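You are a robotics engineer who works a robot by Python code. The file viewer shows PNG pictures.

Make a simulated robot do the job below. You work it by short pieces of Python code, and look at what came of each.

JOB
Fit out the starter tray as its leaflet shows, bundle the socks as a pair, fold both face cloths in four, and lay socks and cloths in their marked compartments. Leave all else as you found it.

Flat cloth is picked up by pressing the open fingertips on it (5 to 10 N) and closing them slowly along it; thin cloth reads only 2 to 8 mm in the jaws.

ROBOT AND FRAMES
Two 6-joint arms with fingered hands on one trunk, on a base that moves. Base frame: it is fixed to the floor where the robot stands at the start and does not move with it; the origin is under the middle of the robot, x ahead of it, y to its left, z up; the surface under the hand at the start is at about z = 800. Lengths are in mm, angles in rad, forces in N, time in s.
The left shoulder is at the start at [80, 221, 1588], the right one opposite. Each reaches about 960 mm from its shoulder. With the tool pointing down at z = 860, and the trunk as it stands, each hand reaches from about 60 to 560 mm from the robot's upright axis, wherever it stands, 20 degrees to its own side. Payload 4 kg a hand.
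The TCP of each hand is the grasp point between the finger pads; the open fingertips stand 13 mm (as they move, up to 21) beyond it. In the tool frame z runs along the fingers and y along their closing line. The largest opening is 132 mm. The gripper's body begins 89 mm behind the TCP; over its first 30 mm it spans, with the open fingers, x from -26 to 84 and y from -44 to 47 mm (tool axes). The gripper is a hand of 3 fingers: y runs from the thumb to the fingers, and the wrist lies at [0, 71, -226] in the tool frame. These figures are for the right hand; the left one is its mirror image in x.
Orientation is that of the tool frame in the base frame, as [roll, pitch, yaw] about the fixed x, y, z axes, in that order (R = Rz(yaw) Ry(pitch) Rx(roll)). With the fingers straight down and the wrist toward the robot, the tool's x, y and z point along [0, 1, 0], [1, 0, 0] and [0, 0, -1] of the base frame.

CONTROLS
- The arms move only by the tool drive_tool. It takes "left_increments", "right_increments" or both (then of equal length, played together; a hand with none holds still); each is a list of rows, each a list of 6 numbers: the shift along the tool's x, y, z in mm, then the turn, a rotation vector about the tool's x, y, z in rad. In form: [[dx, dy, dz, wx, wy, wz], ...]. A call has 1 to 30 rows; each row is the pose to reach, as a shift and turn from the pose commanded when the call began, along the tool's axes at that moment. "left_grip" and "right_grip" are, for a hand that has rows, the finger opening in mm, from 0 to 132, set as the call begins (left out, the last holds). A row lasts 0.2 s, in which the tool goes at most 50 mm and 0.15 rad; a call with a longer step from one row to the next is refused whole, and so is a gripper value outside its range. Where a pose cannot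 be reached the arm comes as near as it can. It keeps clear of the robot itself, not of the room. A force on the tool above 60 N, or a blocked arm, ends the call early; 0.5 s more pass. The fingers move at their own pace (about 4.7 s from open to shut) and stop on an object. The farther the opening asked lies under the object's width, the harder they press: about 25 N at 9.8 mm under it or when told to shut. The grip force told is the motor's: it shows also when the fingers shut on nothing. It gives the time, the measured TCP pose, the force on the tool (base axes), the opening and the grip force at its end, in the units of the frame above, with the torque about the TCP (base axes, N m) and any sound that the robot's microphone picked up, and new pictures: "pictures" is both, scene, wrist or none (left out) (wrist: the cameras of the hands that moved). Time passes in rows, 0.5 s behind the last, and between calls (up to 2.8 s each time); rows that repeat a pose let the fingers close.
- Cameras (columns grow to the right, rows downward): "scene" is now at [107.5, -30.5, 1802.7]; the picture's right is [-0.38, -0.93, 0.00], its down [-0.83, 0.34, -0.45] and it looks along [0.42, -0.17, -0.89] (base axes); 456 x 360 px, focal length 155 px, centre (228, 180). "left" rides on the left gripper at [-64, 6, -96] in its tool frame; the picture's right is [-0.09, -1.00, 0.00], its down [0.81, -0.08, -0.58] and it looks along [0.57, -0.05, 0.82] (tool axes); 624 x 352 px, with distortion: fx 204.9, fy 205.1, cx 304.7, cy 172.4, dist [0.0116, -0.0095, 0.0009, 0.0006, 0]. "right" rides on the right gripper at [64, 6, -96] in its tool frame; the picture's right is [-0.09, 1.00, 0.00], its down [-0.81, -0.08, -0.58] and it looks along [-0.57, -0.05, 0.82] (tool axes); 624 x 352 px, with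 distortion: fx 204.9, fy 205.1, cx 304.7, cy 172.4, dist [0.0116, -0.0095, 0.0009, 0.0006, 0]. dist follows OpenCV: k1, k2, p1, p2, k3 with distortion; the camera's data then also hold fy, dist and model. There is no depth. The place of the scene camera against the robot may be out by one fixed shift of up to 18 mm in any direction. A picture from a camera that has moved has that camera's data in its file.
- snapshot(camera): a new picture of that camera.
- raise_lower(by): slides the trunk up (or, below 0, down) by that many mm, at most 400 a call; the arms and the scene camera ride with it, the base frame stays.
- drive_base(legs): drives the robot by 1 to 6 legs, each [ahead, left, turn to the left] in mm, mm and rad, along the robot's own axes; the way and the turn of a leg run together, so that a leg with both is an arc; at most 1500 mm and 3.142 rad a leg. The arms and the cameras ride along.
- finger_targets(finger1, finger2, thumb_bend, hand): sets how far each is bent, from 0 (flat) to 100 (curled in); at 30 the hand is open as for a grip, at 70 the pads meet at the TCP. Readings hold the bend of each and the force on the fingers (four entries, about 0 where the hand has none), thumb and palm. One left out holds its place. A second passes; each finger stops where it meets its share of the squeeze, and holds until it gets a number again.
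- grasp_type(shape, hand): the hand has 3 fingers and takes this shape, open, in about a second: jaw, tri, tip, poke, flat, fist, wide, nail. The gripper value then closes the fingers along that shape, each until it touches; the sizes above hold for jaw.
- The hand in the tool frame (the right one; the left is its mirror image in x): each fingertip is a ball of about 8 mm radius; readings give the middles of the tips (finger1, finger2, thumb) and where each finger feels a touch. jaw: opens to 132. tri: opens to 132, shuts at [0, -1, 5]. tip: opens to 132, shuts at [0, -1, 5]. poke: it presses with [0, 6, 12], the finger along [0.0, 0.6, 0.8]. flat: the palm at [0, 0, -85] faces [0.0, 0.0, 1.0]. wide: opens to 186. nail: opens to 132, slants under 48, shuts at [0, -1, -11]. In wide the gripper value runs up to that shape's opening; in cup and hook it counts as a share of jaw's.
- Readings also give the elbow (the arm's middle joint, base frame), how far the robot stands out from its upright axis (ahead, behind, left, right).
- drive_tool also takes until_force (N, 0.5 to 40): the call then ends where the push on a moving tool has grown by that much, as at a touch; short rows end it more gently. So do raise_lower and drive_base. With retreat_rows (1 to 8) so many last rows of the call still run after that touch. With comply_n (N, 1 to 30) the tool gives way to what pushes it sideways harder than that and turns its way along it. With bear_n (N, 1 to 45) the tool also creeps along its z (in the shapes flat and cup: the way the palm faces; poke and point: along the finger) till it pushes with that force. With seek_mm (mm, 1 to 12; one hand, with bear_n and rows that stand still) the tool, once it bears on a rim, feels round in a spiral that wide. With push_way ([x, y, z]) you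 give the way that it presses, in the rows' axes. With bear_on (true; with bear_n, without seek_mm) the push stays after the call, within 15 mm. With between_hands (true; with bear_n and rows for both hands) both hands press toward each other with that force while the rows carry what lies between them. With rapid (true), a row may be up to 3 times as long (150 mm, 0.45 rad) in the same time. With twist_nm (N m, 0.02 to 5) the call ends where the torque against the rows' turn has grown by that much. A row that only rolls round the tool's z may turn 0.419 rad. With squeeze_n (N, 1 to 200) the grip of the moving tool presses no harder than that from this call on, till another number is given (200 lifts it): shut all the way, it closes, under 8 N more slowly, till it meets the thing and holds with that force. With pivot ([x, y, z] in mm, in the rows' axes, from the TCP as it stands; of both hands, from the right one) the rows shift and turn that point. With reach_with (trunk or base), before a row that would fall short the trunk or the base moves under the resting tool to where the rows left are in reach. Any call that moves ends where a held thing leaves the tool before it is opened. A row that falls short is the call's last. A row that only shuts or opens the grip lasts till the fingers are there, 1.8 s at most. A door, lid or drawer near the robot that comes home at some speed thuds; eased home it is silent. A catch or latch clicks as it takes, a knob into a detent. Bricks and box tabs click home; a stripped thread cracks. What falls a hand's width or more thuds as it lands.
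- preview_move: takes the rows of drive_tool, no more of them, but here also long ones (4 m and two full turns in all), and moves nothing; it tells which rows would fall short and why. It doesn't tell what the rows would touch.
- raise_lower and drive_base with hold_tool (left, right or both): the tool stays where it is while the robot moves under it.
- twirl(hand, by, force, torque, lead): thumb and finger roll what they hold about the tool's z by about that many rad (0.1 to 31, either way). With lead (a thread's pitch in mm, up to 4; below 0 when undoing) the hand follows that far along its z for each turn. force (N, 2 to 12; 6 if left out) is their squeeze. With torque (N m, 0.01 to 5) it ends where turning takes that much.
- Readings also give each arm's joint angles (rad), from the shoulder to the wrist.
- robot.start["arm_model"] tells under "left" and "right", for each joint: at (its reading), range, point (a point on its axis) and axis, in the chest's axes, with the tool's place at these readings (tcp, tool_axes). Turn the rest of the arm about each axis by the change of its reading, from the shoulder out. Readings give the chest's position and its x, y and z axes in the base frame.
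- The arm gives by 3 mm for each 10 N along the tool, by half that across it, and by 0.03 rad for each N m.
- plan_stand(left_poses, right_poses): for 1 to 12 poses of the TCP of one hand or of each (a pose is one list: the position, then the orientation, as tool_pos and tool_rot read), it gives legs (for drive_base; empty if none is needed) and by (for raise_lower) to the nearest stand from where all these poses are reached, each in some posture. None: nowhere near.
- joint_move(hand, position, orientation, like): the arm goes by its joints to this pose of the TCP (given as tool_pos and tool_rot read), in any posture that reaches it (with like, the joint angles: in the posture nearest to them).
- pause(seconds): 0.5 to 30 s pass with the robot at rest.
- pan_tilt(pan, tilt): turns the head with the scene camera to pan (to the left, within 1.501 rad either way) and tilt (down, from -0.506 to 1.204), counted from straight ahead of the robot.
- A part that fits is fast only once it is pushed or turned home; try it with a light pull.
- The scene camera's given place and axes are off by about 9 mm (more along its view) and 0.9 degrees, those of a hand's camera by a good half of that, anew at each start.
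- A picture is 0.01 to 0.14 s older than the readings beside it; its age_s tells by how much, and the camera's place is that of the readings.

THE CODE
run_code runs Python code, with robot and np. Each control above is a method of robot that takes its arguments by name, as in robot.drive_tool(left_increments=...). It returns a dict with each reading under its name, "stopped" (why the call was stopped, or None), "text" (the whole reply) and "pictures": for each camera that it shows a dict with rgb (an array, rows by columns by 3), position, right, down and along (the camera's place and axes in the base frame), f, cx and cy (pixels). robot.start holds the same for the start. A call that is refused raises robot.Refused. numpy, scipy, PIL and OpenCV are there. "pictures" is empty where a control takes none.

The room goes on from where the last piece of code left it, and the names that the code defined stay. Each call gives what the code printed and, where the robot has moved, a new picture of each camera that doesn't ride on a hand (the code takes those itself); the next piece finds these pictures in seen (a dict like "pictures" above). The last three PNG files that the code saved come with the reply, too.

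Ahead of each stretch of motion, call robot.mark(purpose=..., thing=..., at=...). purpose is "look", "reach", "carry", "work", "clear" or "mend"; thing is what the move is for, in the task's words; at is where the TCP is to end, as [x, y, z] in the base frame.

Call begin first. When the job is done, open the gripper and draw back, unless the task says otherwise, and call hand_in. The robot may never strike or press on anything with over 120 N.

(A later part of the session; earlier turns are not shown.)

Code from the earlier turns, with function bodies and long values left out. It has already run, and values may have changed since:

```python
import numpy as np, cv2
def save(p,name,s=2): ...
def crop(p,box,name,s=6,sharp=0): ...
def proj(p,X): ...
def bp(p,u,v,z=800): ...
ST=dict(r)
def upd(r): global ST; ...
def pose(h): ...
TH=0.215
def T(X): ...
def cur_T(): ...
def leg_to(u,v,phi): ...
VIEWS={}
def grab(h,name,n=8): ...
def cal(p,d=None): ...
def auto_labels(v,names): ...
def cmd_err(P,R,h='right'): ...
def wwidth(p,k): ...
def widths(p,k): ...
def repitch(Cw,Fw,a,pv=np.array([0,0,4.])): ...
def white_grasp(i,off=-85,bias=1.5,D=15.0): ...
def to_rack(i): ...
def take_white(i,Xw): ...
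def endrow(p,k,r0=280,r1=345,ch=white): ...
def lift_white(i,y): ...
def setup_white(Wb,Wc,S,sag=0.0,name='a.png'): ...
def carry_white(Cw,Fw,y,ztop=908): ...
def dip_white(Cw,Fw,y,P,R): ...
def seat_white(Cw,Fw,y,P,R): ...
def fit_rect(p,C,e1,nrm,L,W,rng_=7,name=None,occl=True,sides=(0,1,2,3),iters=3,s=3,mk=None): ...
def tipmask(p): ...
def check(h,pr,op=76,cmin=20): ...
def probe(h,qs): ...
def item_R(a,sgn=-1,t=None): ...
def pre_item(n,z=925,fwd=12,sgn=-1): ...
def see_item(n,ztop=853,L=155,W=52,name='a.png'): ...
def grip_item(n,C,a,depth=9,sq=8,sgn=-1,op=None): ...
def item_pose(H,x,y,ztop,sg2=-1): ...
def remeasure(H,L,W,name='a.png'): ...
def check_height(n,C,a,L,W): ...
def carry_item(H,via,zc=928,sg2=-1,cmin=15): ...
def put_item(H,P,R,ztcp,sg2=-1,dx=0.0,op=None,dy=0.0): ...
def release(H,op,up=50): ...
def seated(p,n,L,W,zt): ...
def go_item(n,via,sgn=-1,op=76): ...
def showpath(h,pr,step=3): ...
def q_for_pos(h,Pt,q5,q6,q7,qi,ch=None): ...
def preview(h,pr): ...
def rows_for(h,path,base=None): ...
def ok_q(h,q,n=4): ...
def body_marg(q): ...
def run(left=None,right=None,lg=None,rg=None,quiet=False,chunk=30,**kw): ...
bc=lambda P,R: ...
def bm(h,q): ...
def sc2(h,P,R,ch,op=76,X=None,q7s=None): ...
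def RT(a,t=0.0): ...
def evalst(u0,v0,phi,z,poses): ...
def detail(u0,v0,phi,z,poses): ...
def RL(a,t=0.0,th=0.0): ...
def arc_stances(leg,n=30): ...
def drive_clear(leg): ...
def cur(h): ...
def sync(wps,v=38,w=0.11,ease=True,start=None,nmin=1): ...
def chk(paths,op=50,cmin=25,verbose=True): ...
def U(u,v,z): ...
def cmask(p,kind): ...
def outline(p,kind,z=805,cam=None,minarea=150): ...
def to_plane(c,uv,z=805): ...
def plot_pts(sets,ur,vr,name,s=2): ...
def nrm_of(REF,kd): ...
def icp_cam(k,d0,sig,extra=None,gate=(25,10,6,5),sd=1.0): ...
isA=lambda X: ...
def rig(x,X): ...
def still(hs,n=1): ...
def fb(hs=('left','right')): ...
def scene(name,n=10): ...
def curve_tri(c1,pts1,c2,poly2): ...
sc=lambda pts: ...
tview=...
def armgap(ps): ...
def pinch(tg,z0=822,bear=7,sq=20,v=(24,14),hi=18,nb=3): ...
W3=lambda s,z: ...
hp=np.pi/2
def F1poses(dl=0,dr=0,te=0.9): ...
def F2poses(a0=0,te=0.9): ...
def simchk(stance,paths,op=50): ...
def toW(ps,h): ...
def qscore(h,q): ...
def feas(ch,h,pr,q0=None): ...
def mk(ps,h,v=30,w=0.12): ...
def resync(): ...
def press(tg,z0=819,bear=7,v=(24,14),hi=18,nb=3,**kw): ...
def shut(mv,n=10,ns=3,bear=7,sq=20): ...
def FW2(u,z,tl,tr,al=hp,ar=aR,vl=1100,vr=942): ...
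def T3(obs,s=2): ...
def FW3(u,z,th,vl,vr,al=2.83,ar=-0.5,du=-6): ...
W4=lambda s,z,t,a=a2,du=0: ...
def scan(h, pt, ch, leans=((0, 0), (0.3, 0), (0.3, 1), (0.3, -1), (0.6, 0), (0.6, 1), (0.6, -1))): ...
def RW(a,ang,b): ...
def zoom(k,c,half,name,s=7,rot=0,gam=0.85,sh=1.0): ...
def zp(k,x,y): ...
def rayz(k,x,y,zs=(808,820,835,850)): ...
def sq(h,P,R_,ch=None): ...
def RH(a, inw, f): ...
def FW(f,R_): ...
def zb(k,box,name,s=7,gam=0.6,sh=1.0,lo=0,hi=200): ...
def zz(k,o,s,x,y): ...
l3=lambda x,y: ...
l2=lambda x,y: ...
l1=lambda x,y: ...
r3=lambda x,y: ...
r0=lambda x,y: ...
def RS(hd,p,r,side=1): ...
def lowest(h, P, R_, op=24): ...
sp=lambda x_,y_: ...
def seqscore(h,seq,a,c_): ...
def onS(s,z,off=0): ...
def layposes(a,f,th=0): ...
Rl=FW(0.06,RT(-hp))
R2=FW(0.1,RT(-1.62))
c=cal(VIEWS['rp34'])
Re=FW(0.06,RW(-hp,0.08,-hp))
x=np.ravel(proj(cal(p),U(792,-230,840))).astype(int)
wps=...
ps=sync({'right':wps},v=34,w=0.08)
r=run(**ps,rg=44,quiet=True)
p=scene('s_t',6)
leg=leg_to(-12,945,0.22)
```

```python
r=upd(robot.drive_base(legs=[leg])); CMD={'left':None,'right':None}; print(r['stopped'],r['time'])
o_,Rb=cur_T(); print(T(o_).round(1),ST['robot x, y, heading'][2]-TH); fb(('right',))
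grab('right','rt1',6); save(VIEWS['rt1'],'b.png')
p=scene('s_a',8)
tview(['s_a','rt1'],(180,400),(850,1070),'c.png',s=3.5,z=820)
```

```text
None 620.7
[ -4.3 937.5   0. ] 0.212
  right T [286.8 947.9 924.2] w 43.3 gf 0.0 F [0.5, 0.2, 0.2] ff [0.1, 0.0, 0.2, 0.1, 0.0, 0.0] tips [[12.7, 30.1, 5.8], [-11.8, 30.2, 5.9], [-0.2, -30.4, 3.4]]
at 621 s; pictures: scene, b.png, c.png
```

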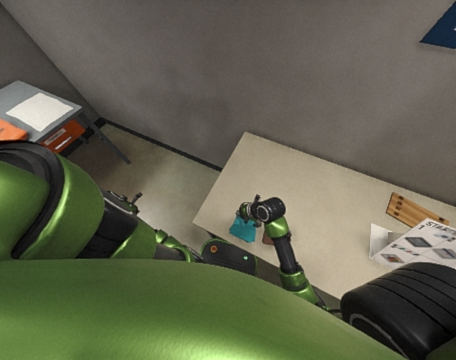

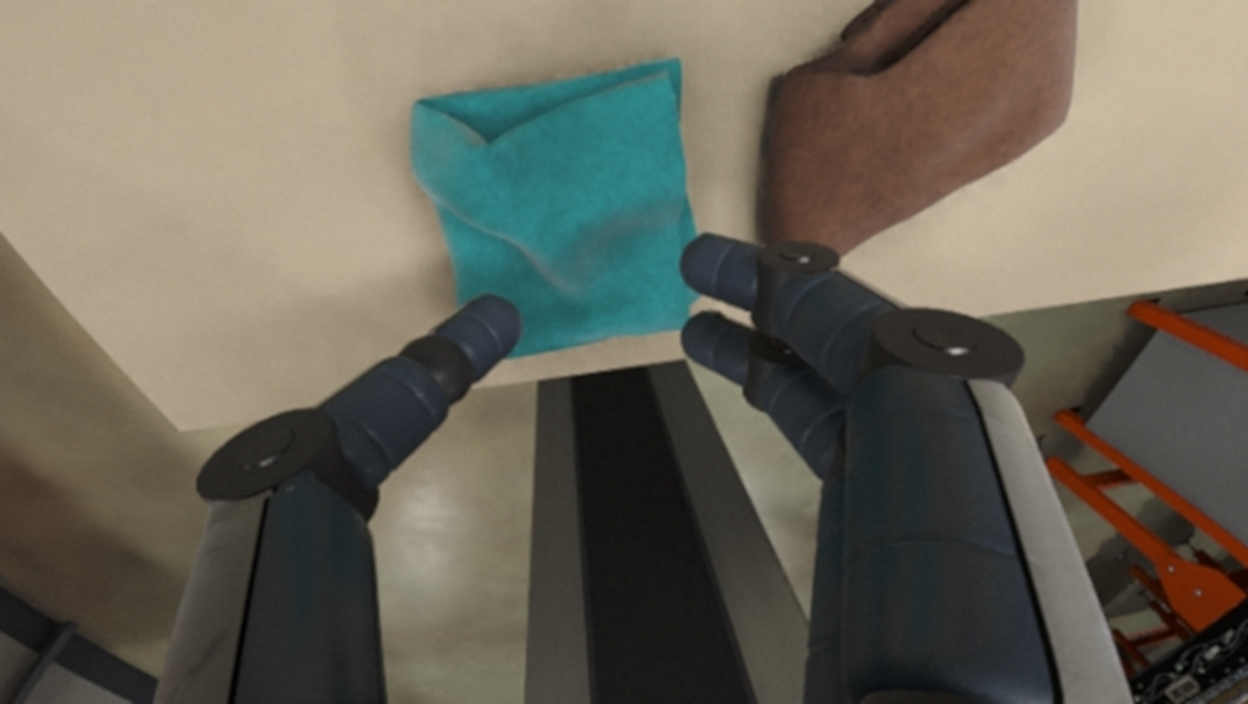

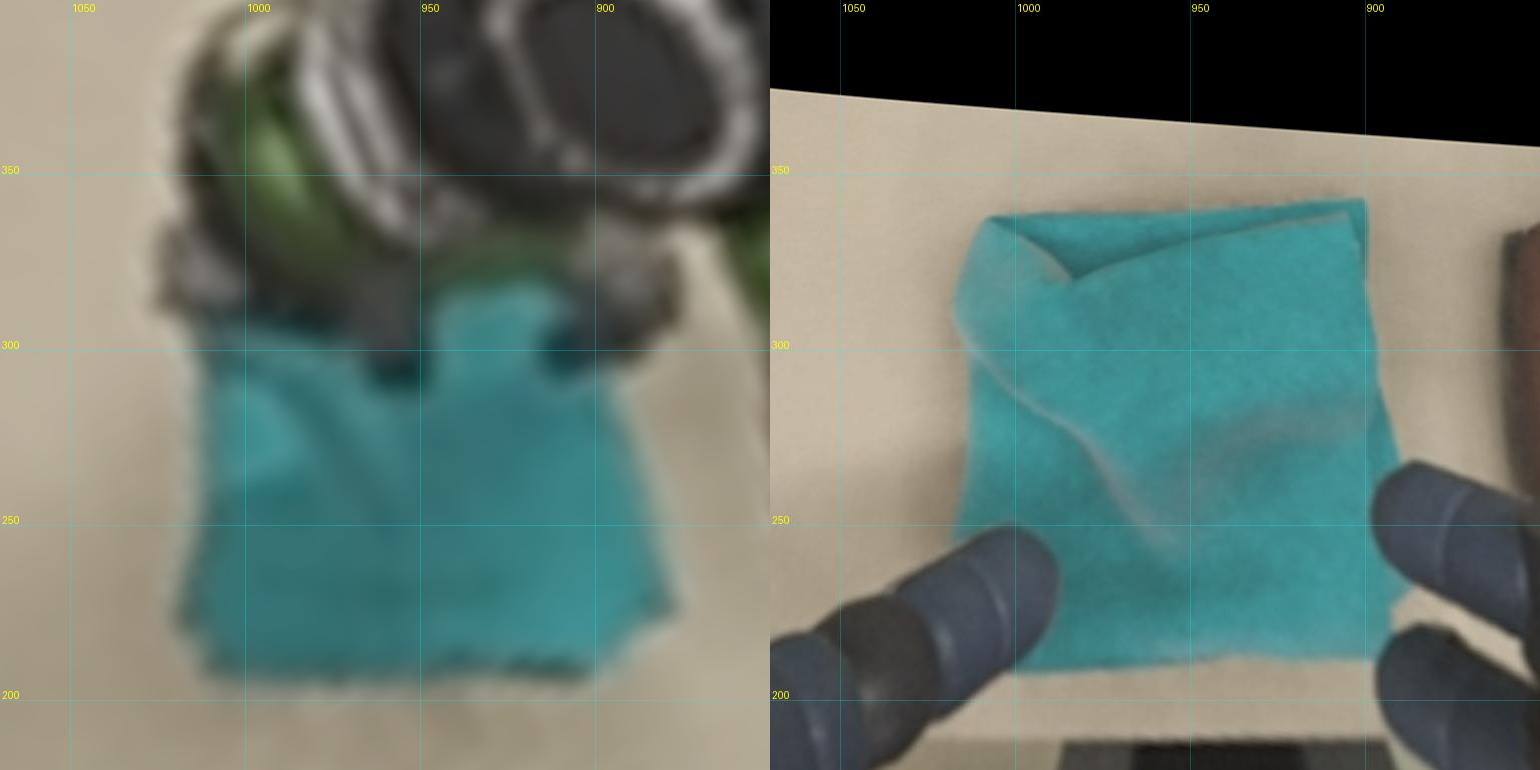

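```python
Rg=RW(-hp,0.24,-hp)
ps=sync({'right':[(U(276,990,880),Rg),(U(273,999,848),Rg),(U(273,998,823),Rg)]},v=[20,14,9]); assert chk(ps,op=44,verbose=False)
robot.mark(purpose='reach',thing='teal face cloth (folded)',at=list(U(273,998,822)))
r=run(**ps,quiet=True); fb(('right',))
r=run(**still(('right',),3),bear_n=5,quiet=True); fb(('right',))
P,R_=pose('right'); print([np.round(T(P+R_@np.array(t)),1).tolist() for t in ST['right_fingertips']])
grab('right','rt2',3); zb('rt2',(170,20,470,250),'b.png',4,gam=0.7)
```

```text
right T [273.2 997.1 823.6] w 43.3 gf 0.1 F [1.1, 0.5, 1.0] ff [0.1, 0.1, 0.0, 0.0, 0.0, 0.0] tips [[12.7, 30.1, 5.8], [-11.8, 30.2, 5.9], [-0.2, -30.4, 3.4]]
  right T [273.2 996.4 821.7] w 43.7 gf 0.0 F [1.3, 0.4, 2.3] ff [0.0, 0.0, 0.0, 0.1, 0.7, 0.0] tips [[12.7, 30.1, 5.8], [-12.5, 30.5, 5.3], [-0.2, -30.4, 3.4]]
[[285.8, 965.7, 823.2], [260.6, 965.5, 823.8], [273.1, 1025.1, 811.2]]
at 625 s; pictures: scene, b.png
```

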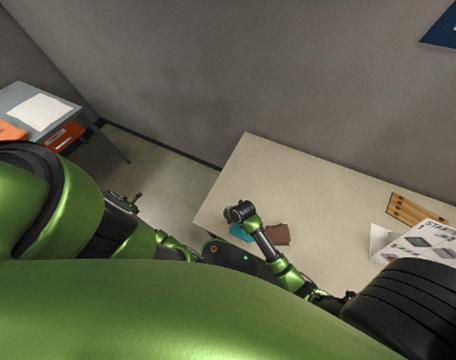

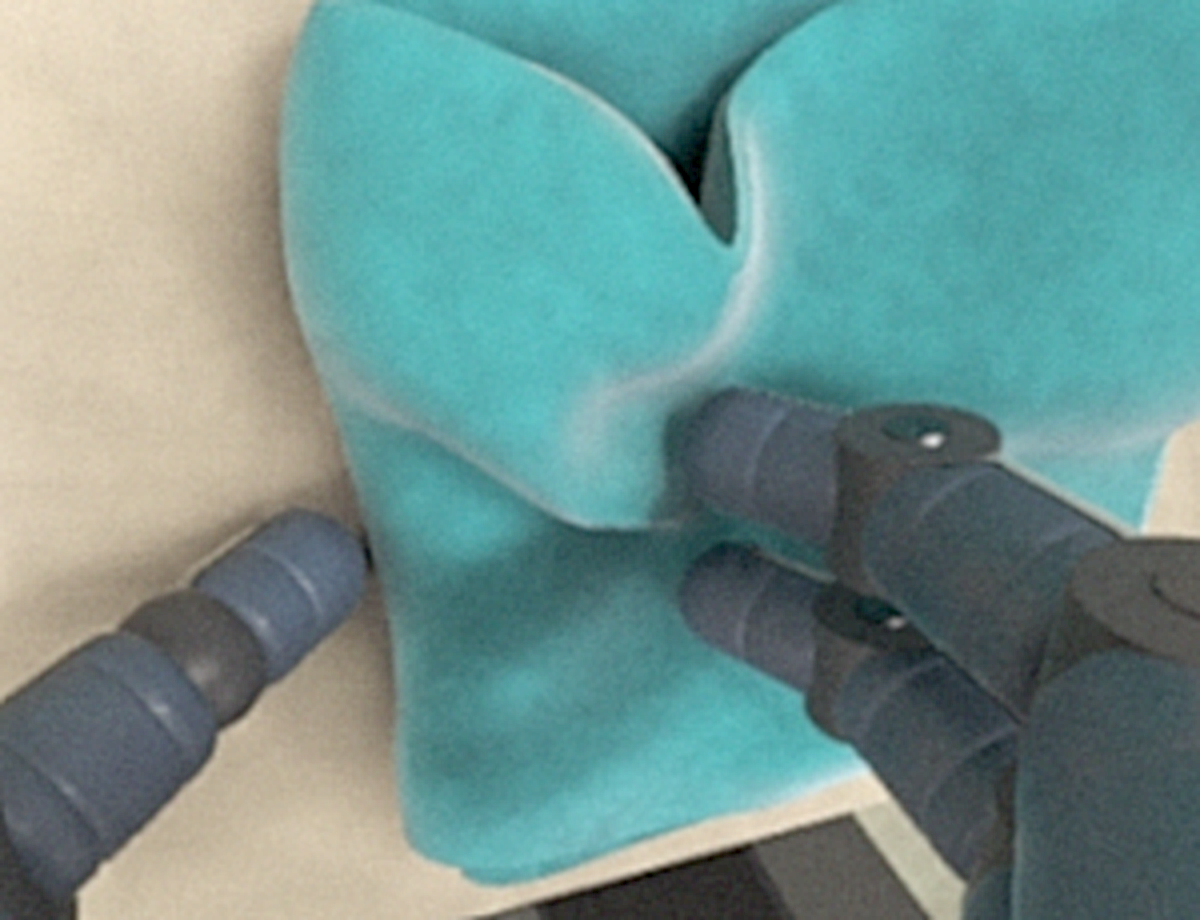

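```python
shut({'right':(0,-14)},n=5,ns=3,bear=5)
zb('pinch_right',(170,20,470,250),'a.png',4,gam=0.7)
```

```text
right T [273.2 981.6 822.5] w 12.9 gf 19.6 F [1.4, -0.9, 5.5] ff [0.0, 0.1, 0.0, 0.1, 0.0, 0.0] tips [[12.5, 15.1, 5.6], [-11.2, 13.3, 4.2], [0.7, -12.2, 2.5]]
t 626.9 None
at 627 s; pictures: scene, a.png
```

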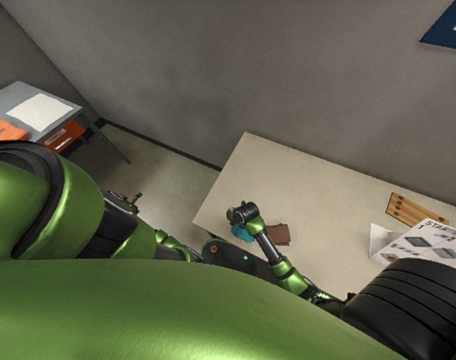

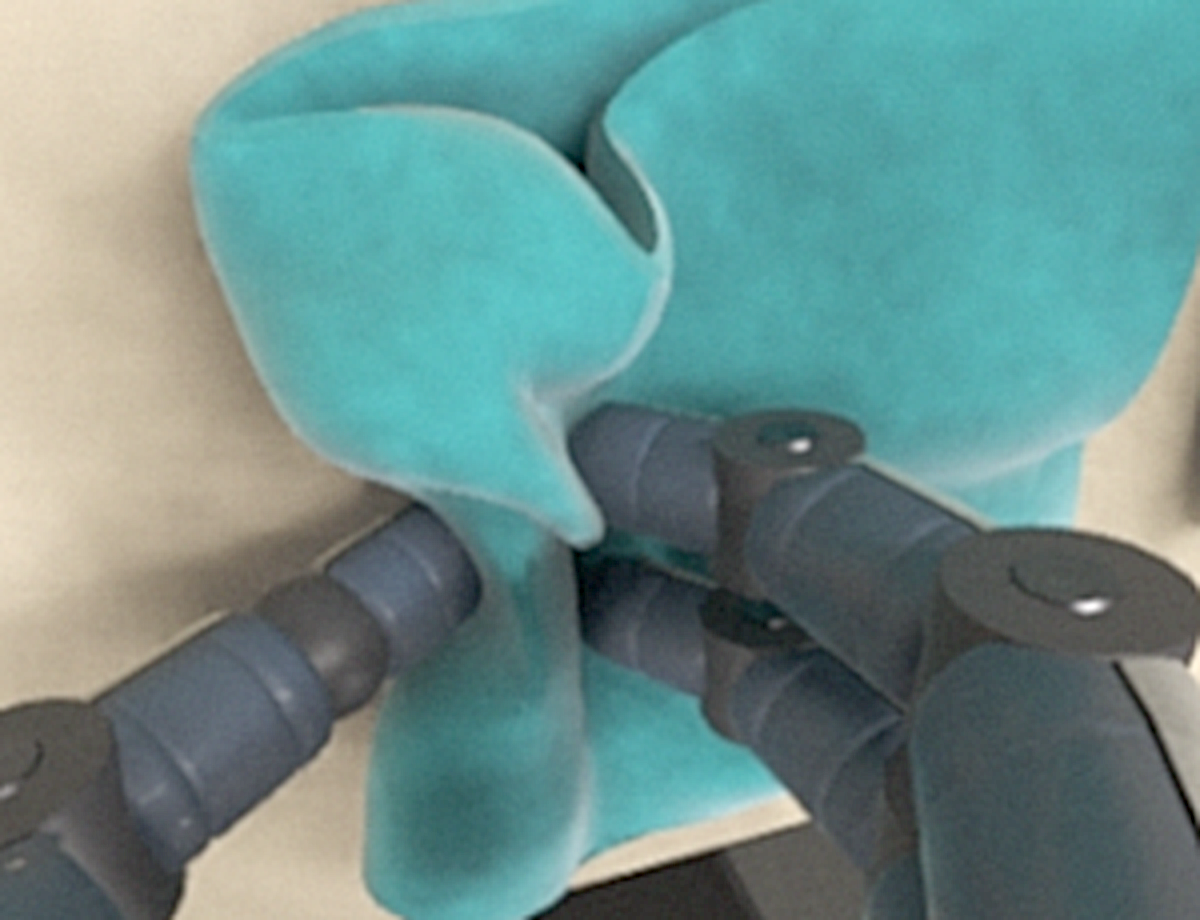

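```python
wps=[(U(275,971,858),RW(-hp,0.2,-hp)),(U(280,950,912),RW(-1.54,0.1,-1.54)),(U(290,938,972),RT(-1.45))]
ps=sync({'right':wps},v=[13,18,18],w=0.08)
assert chk(ps,op=10)
robot.mark(purpose='carry',thing='teal face cloth (folded)',at=list(U(792,-172,852)))
r=run(**ps,quiet=True); fb(('right',)); print(r['stopped'],r['time'])
grab('right','rt3',2); save(VIEWS['rt3'],'b.png')
p=scene('s_a',2); x=np.ravel(proj(cal(p),U(290,938,920))).astype(int)
crop(p,(x[0]-45,x[1]-40,x[0]+45,x[1]+40),'c.png',11,0.8)
leg=leg_to(48,-195,0.43); print(leg,drive_clear(leg))
```

```text
right 11 rows {'clear': 478.88, 'marg': 0.15, 'jump': 0.06} end q [-0.41 -0.36  0.    2.42  0.6  -1.66  2.25]
   body 0.47 q6min -1.66 q4min 1.96
  right T [290.5 938.2 971.9] w 11.7 gf 19.8 F [0.0, -0.4, -1.0] ff [0.1, 0.1, 0.0, 0.1, 0.0, 0.0] tips [[12.1, 12.4, 4.8], [-12.3, 12.1, 5.4], [0.2, -12.8, 3.2]]
None 629.8
[-308.1466227839803, -1092.8300280780743, 0.21800000000000003] ({'left': 363, 'right': 125}, 'max u', 48)
at 631 s; pictures: scene, b.png, c.png
```

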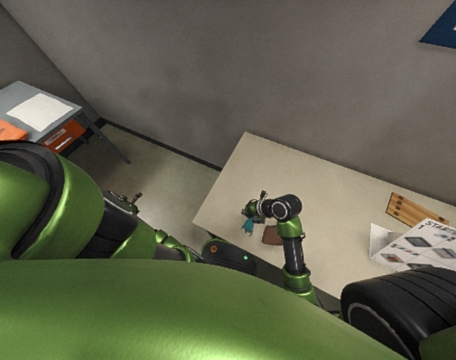

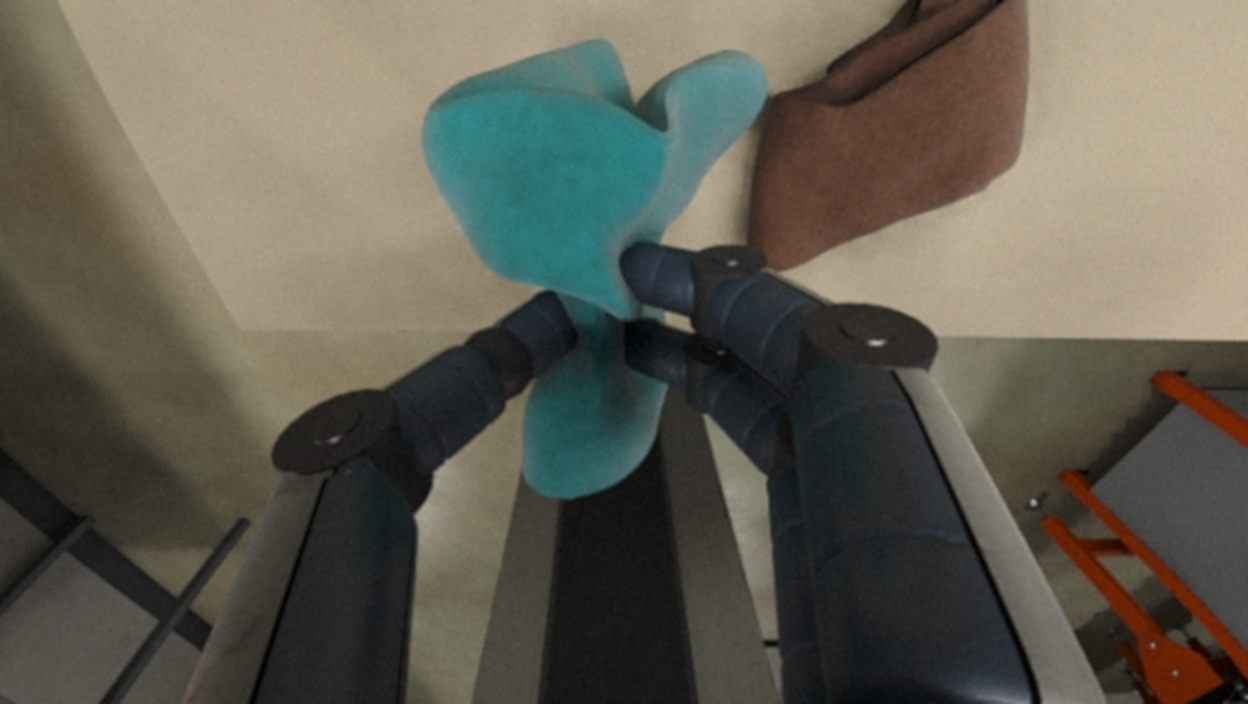

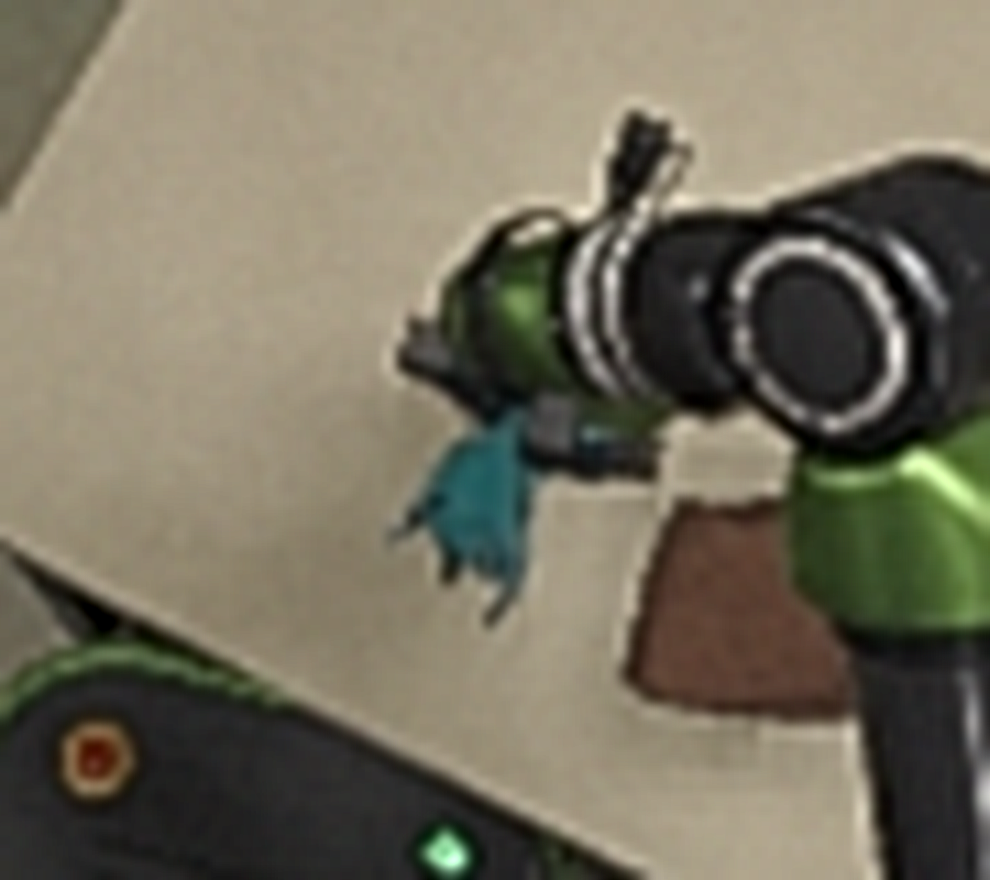

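```python
r=upd(robot.drive_base(legs=[leg])); CMD={'left':None,'right':None}; print(r['stopped'],r['time'])
o_,Rb=cur_T(); print(T(o_).round(1),ST['robot x, y, heading'][2]-TH); fb(('right',))
wps=[(U(425,-215,976),FW(0.0,RT(-1.65))),(U(535,-300,983),FW(0.12,RT(-1.82))),(U(670,-400,988),FW(0.2,RT(-1.82))),(U(790,-462,982),FW(0.12,RT(-1.66)))]
ps=sync({'right':wps},v=32,w=0.08)
ok=chk(ps,op=10)
if ok:
    r=run(**ps,quiet=True); fb(('right',)); print(r['stopped'],r['time'])
    grab('right','rt4',2); save(VIEWS['rt4'],'b.png')
    p=scene('s_t',3); x=np.ravel(proj(cal(p),U(792,-400,900))).astype(int)
    crop(p,(x[0]-45,x[1]-40,x[0]+45,x[1]+40),'c.png',11,0.8)
```

```text
None 637.1
[  47.3 -198.9    0. ] 0.41700000000000004
  right T [ 328.6 -135.6  972.3] w 11.7 gf 19.6 F [0.0, -0.1, -0.8] ff [0.1, 0.0, 0.0, 0.1, 0.0, 0.0] tips [[12.1, 12.4, 4.8], [-12.3, 12.1, 5.4], [0.6, -12.1, 2.7]]
right 21 rows {'clear': 116.95, 'marg': 0.13, 'jump': 0.16} end q [ 0.71  0.59  0.    1.27  0.74 -1.83  1.54]
   body 0.16 q6min -1.84 q4min 1.27
  right T [ 790.1 -462.2  982.6] w 11.3 gf 20.0 F [0.7, 0.2, -0.4] ff [0.1, 0.0, 0.0, 0.0, 0.1, 0.0] tips [[12.1, 12.4, 4.8], [-12.3, 12.1, 5.4], [0.6, -12.1, 2.7]]
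None 643.2
at 643 s; pictures: scene, b.png, c.png
```

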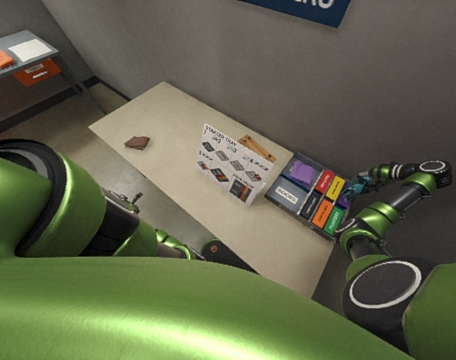

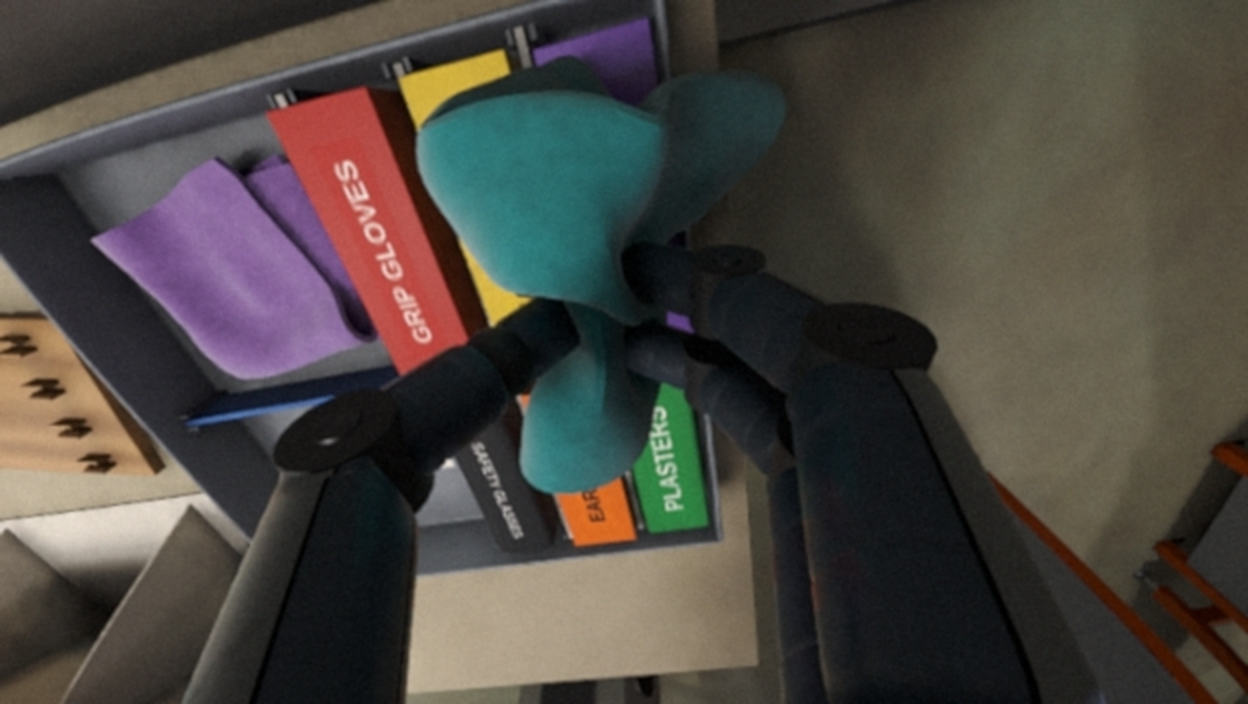

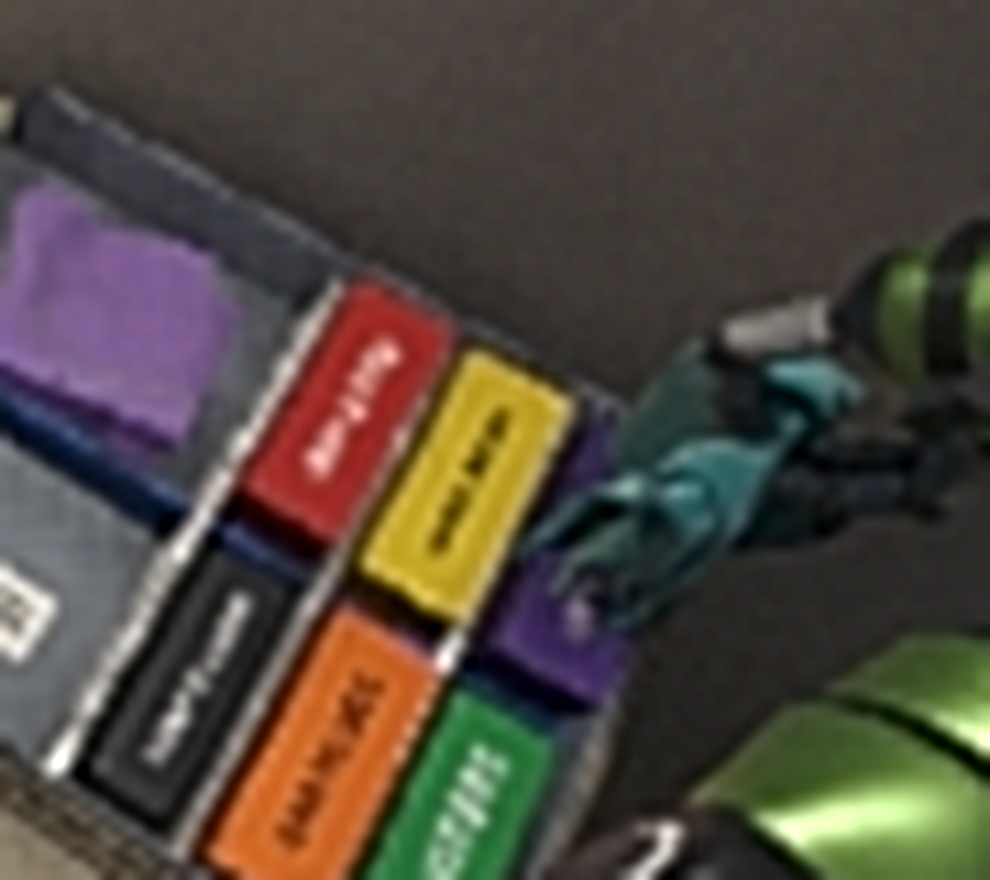

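```python
wps=[(U(791,-455,968),R2),(U(792,-420,950),R2),(U(792,-370,924),Rl),(U(792,-320,900),Rl),(U(792,-262,882),Rl)]
ps=sync({'right':wps},v=[12,16,18,20,20],w=0.08)
assert chk(ps,op=14)
r=run(**ps,quiet=True); fb(('right',)); print(r['stopped'],r['time'])
grab('right','rt5',2); save(VIEWS['rt5'],'b.png')
p=scene('s_t',3); x=np.ravel(proj(cal(p),U(792,-280,860))).astype(int)
crop(p,(x[0]-40,x[1]-35,x[0]+40,x[1]+35),'c.png',12,0.8)
```

```text
right 14 rows {'clear': 206.63, 'marg': 0.18, 'jump': 0.05} end q [ 0.36  0.57  0.    1.02  0.69 -1.5   1.59]
   body 0.95 q6min -1.83 q4min 1.02
  right T [ 791.2 -261.5  882.9] w 11.3 gf 19.8 F [0.7, 0.4, -0.2] ff [0.0, 0.1, 0.0, 0.1, 0.0, 0.1] tips [[12.1, 12.4, 4.8], [-12.3, 12.1, 5.4], [0.6, -12.1, 2.7]]
None 646.8
at 647 s; pictures: scene, b.png, c.png
```

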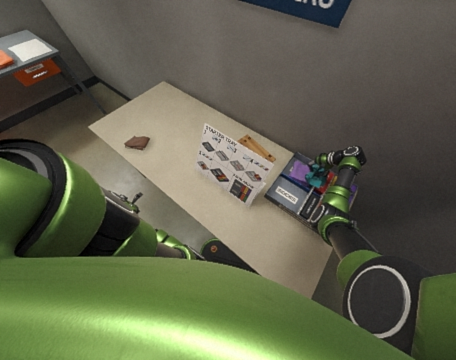

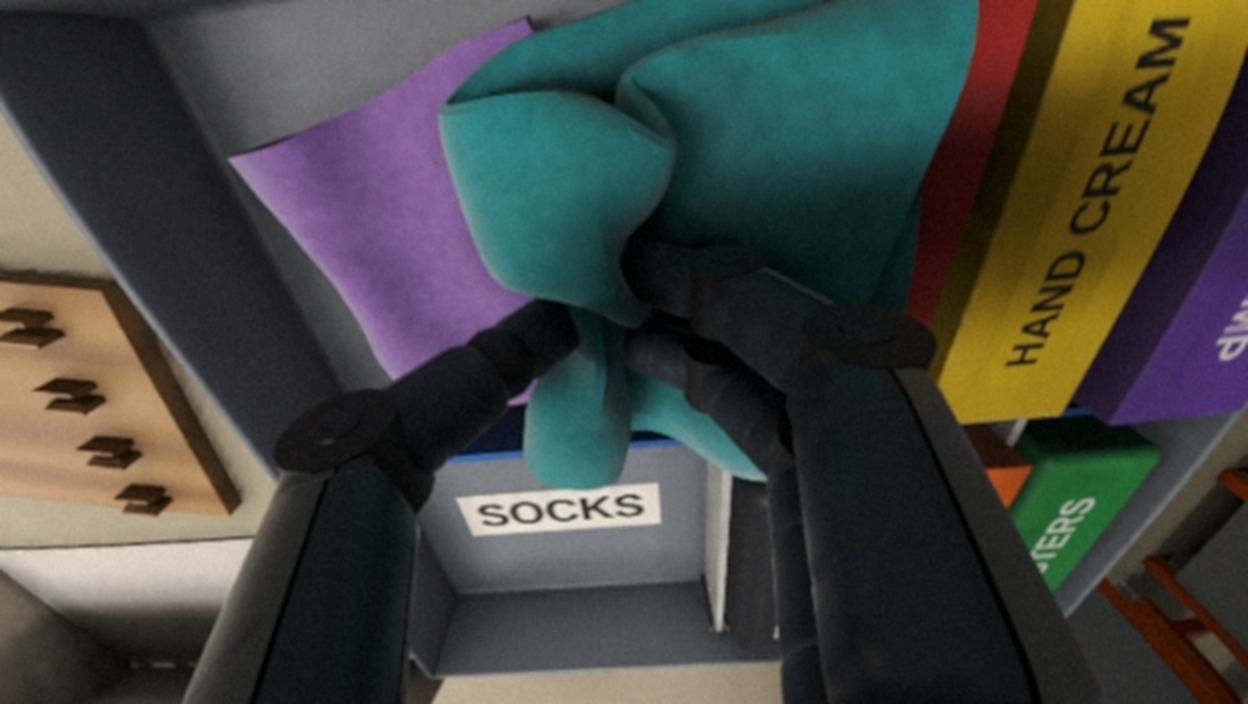

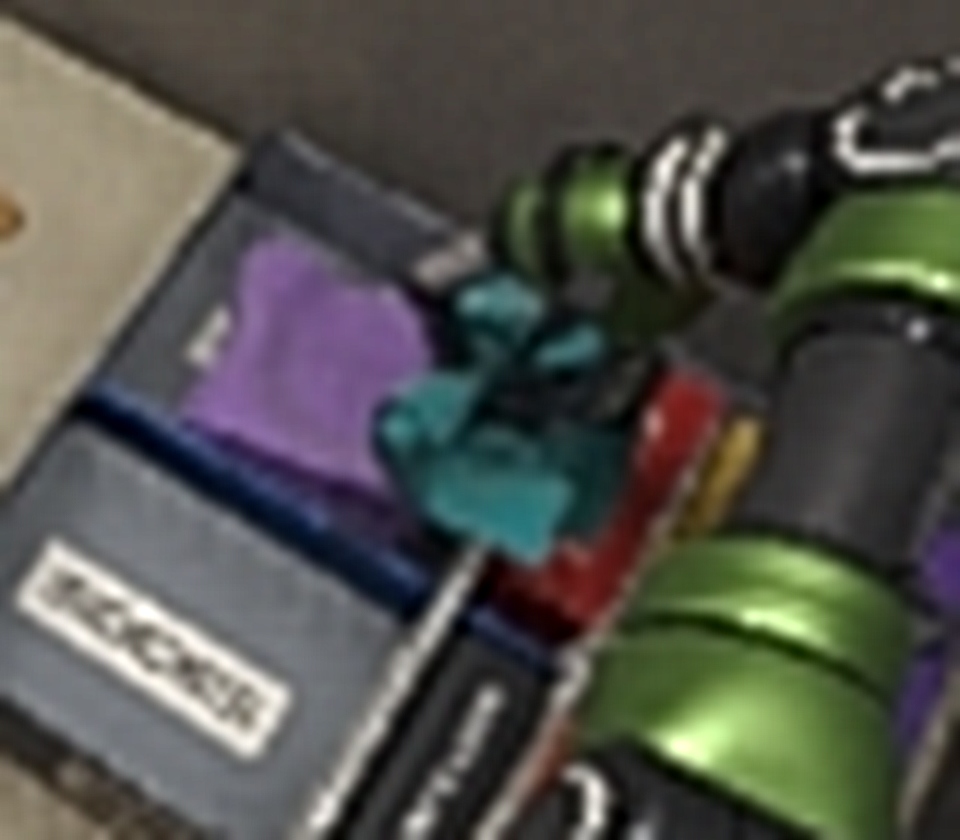

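```python
import inspect
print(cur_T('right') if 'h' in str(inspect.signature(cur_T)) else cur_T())
```

```text
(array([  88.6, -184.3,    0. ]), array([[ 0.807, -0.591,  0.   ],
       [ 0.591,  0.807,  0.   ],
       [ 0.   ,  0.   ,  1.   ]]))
at 647 s; pictures: none, as the robot has not moved
```

```python
p=scene('s_now',8); g=grab('right','r_now',6)
save(p,'a.png',3); save(g,'b.png',2)
tview(['s_now'],(500,920),(-420,-60),'c.png',s=2.5,z=850)
print(T(pose('right')[0]), ST['right_grip_width'], ST['right_force'])
```

```text
[ 791.221 -261.526  882.9  ] 11.3 [0.7, 0.4, -0.2]
at 647 s; pictures: a.png, b.png, c.png
```

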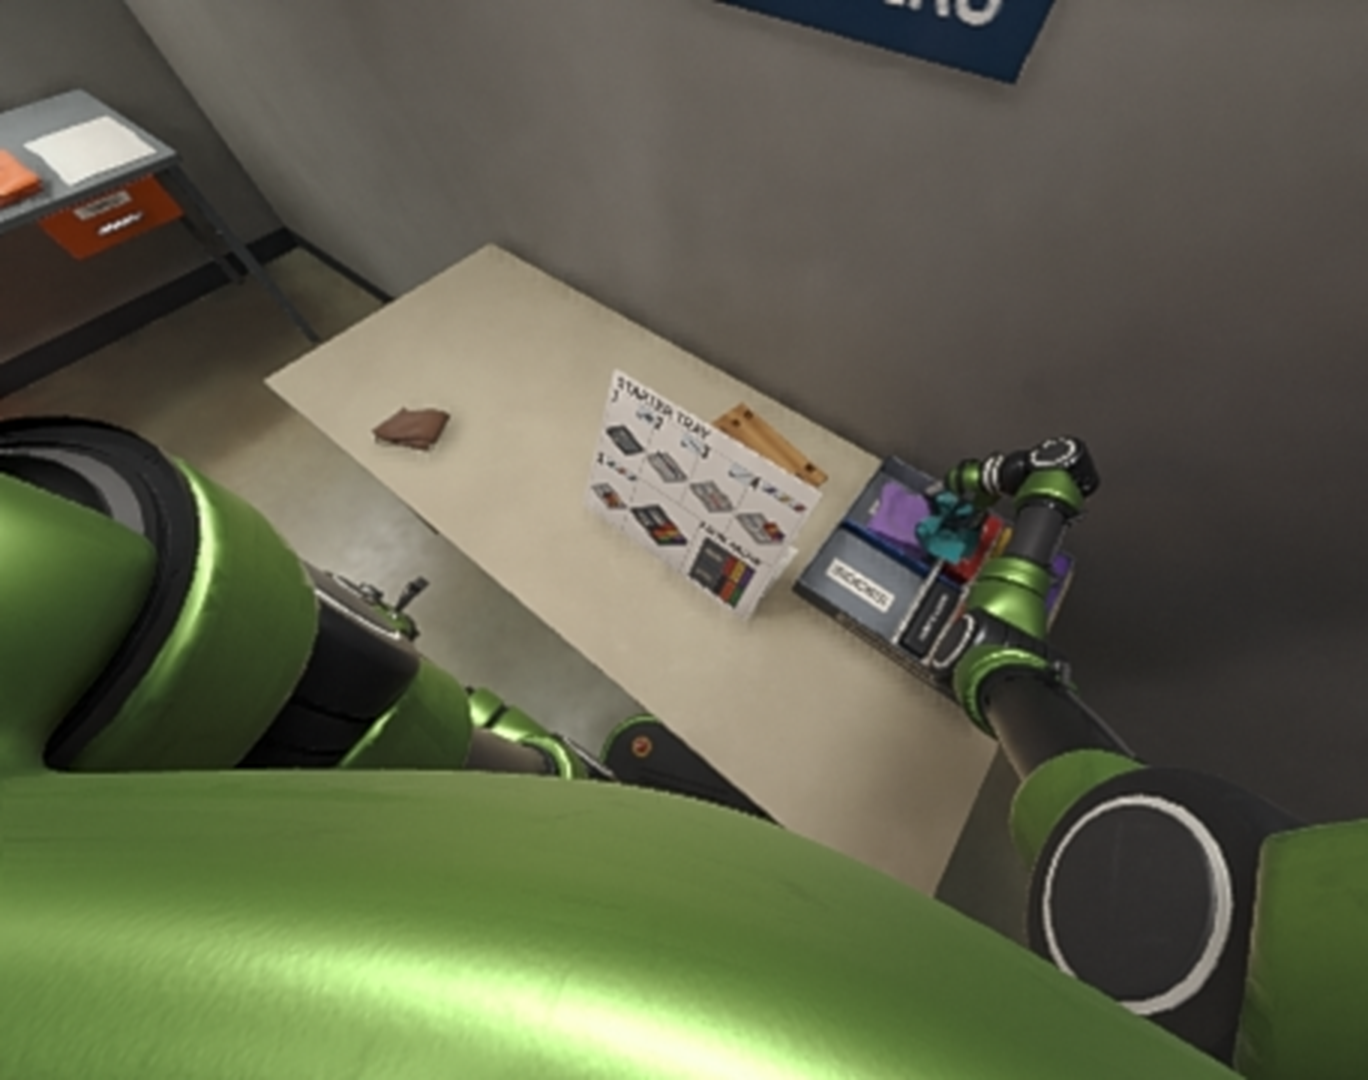

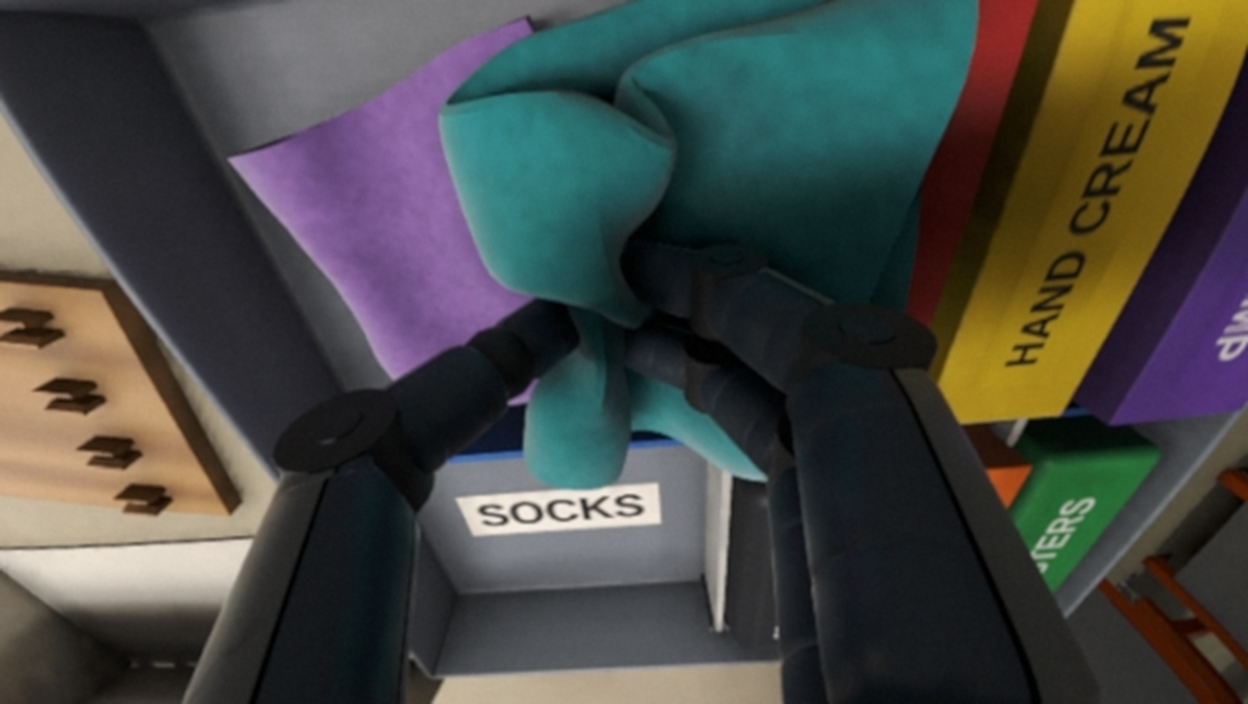

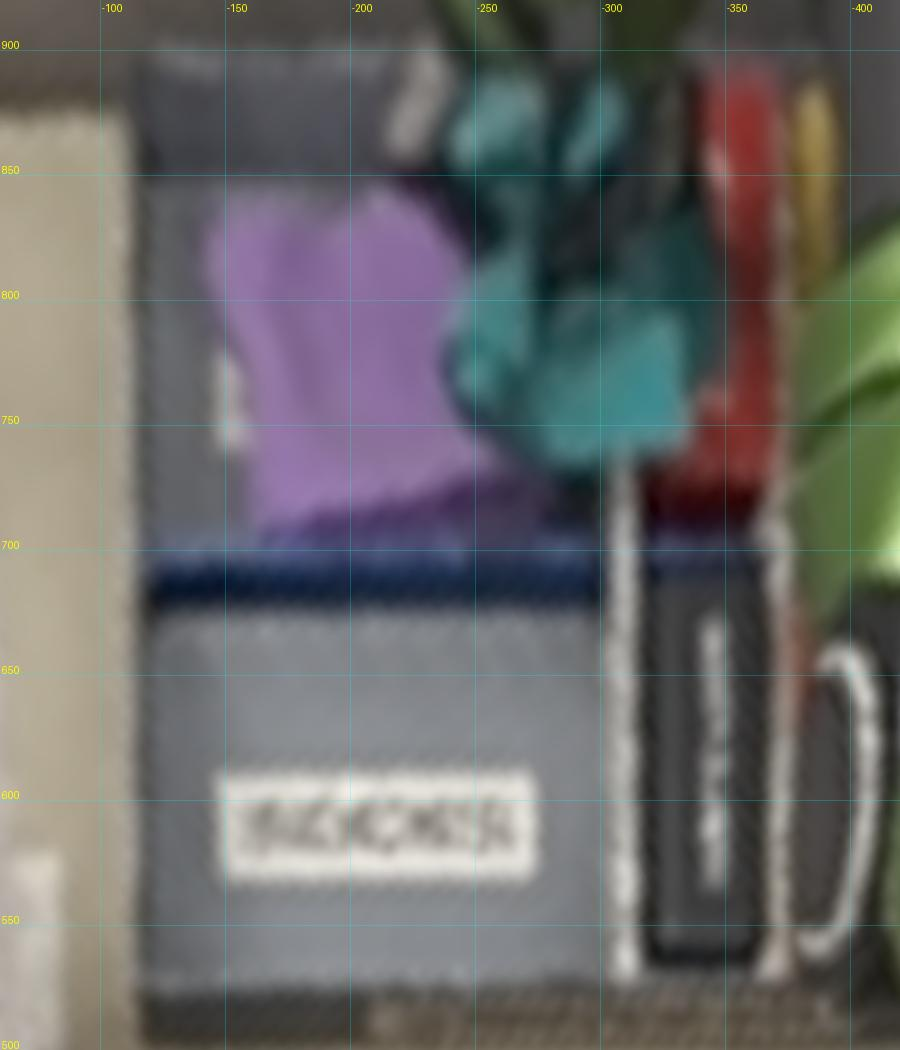

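```python
robot.mark(purpose='carry',thing='teal face cloth',at=[float(x) for x in U(788,-170,850)])
Re=FW(0.06,RW(-hp,0.08,-hp))
ps=sync({'right':[(U(790,-228,870),Rl),(U(789,-198,857),Re),(U(788,-170,851),Re)]},v=[14,12,9])
assert chk(ps,op=12)
r=run(**ps)
p=scene('s_now',8); g=grab('right','r_now',6)
save(g,'b.png',2)
tview(['s_now'],(650,920),(-380,-80),'c.png',s=3,z=840)
print(T(pose('right')[0]), ST['right_grip_width'], ST['right_force'])
```

```text
right 10 rows {'clear': 135.88, 'marg': 0.52, 'jump': 0.05} end q [ 0.17  0.63  0.    0.83  0.61 -1.29  1.68]
   body 0.96 q6min -1.49 q4min 0.83
t=649.4 stopped=None chest z=1434
 right pos [805.7   1.7 851.9] rpy [ 3.06  -0.059  0.214] F [ 0.7 -1.7  1.5] M [-0.08  0.05 -0.04] w 11.7 gf 20.3 q [ 0.17  0.61  0.    0.88  0.6  -1.31  1.7 ]
 >> right joints allow a turn about the tool's z of: [1.047, -0.524]
[ 787.513 -170.233  851.9  ] 11.7 [0.7, -1.7, 1.5]
at 651 s; pictures: scene, b.png, c.png
```

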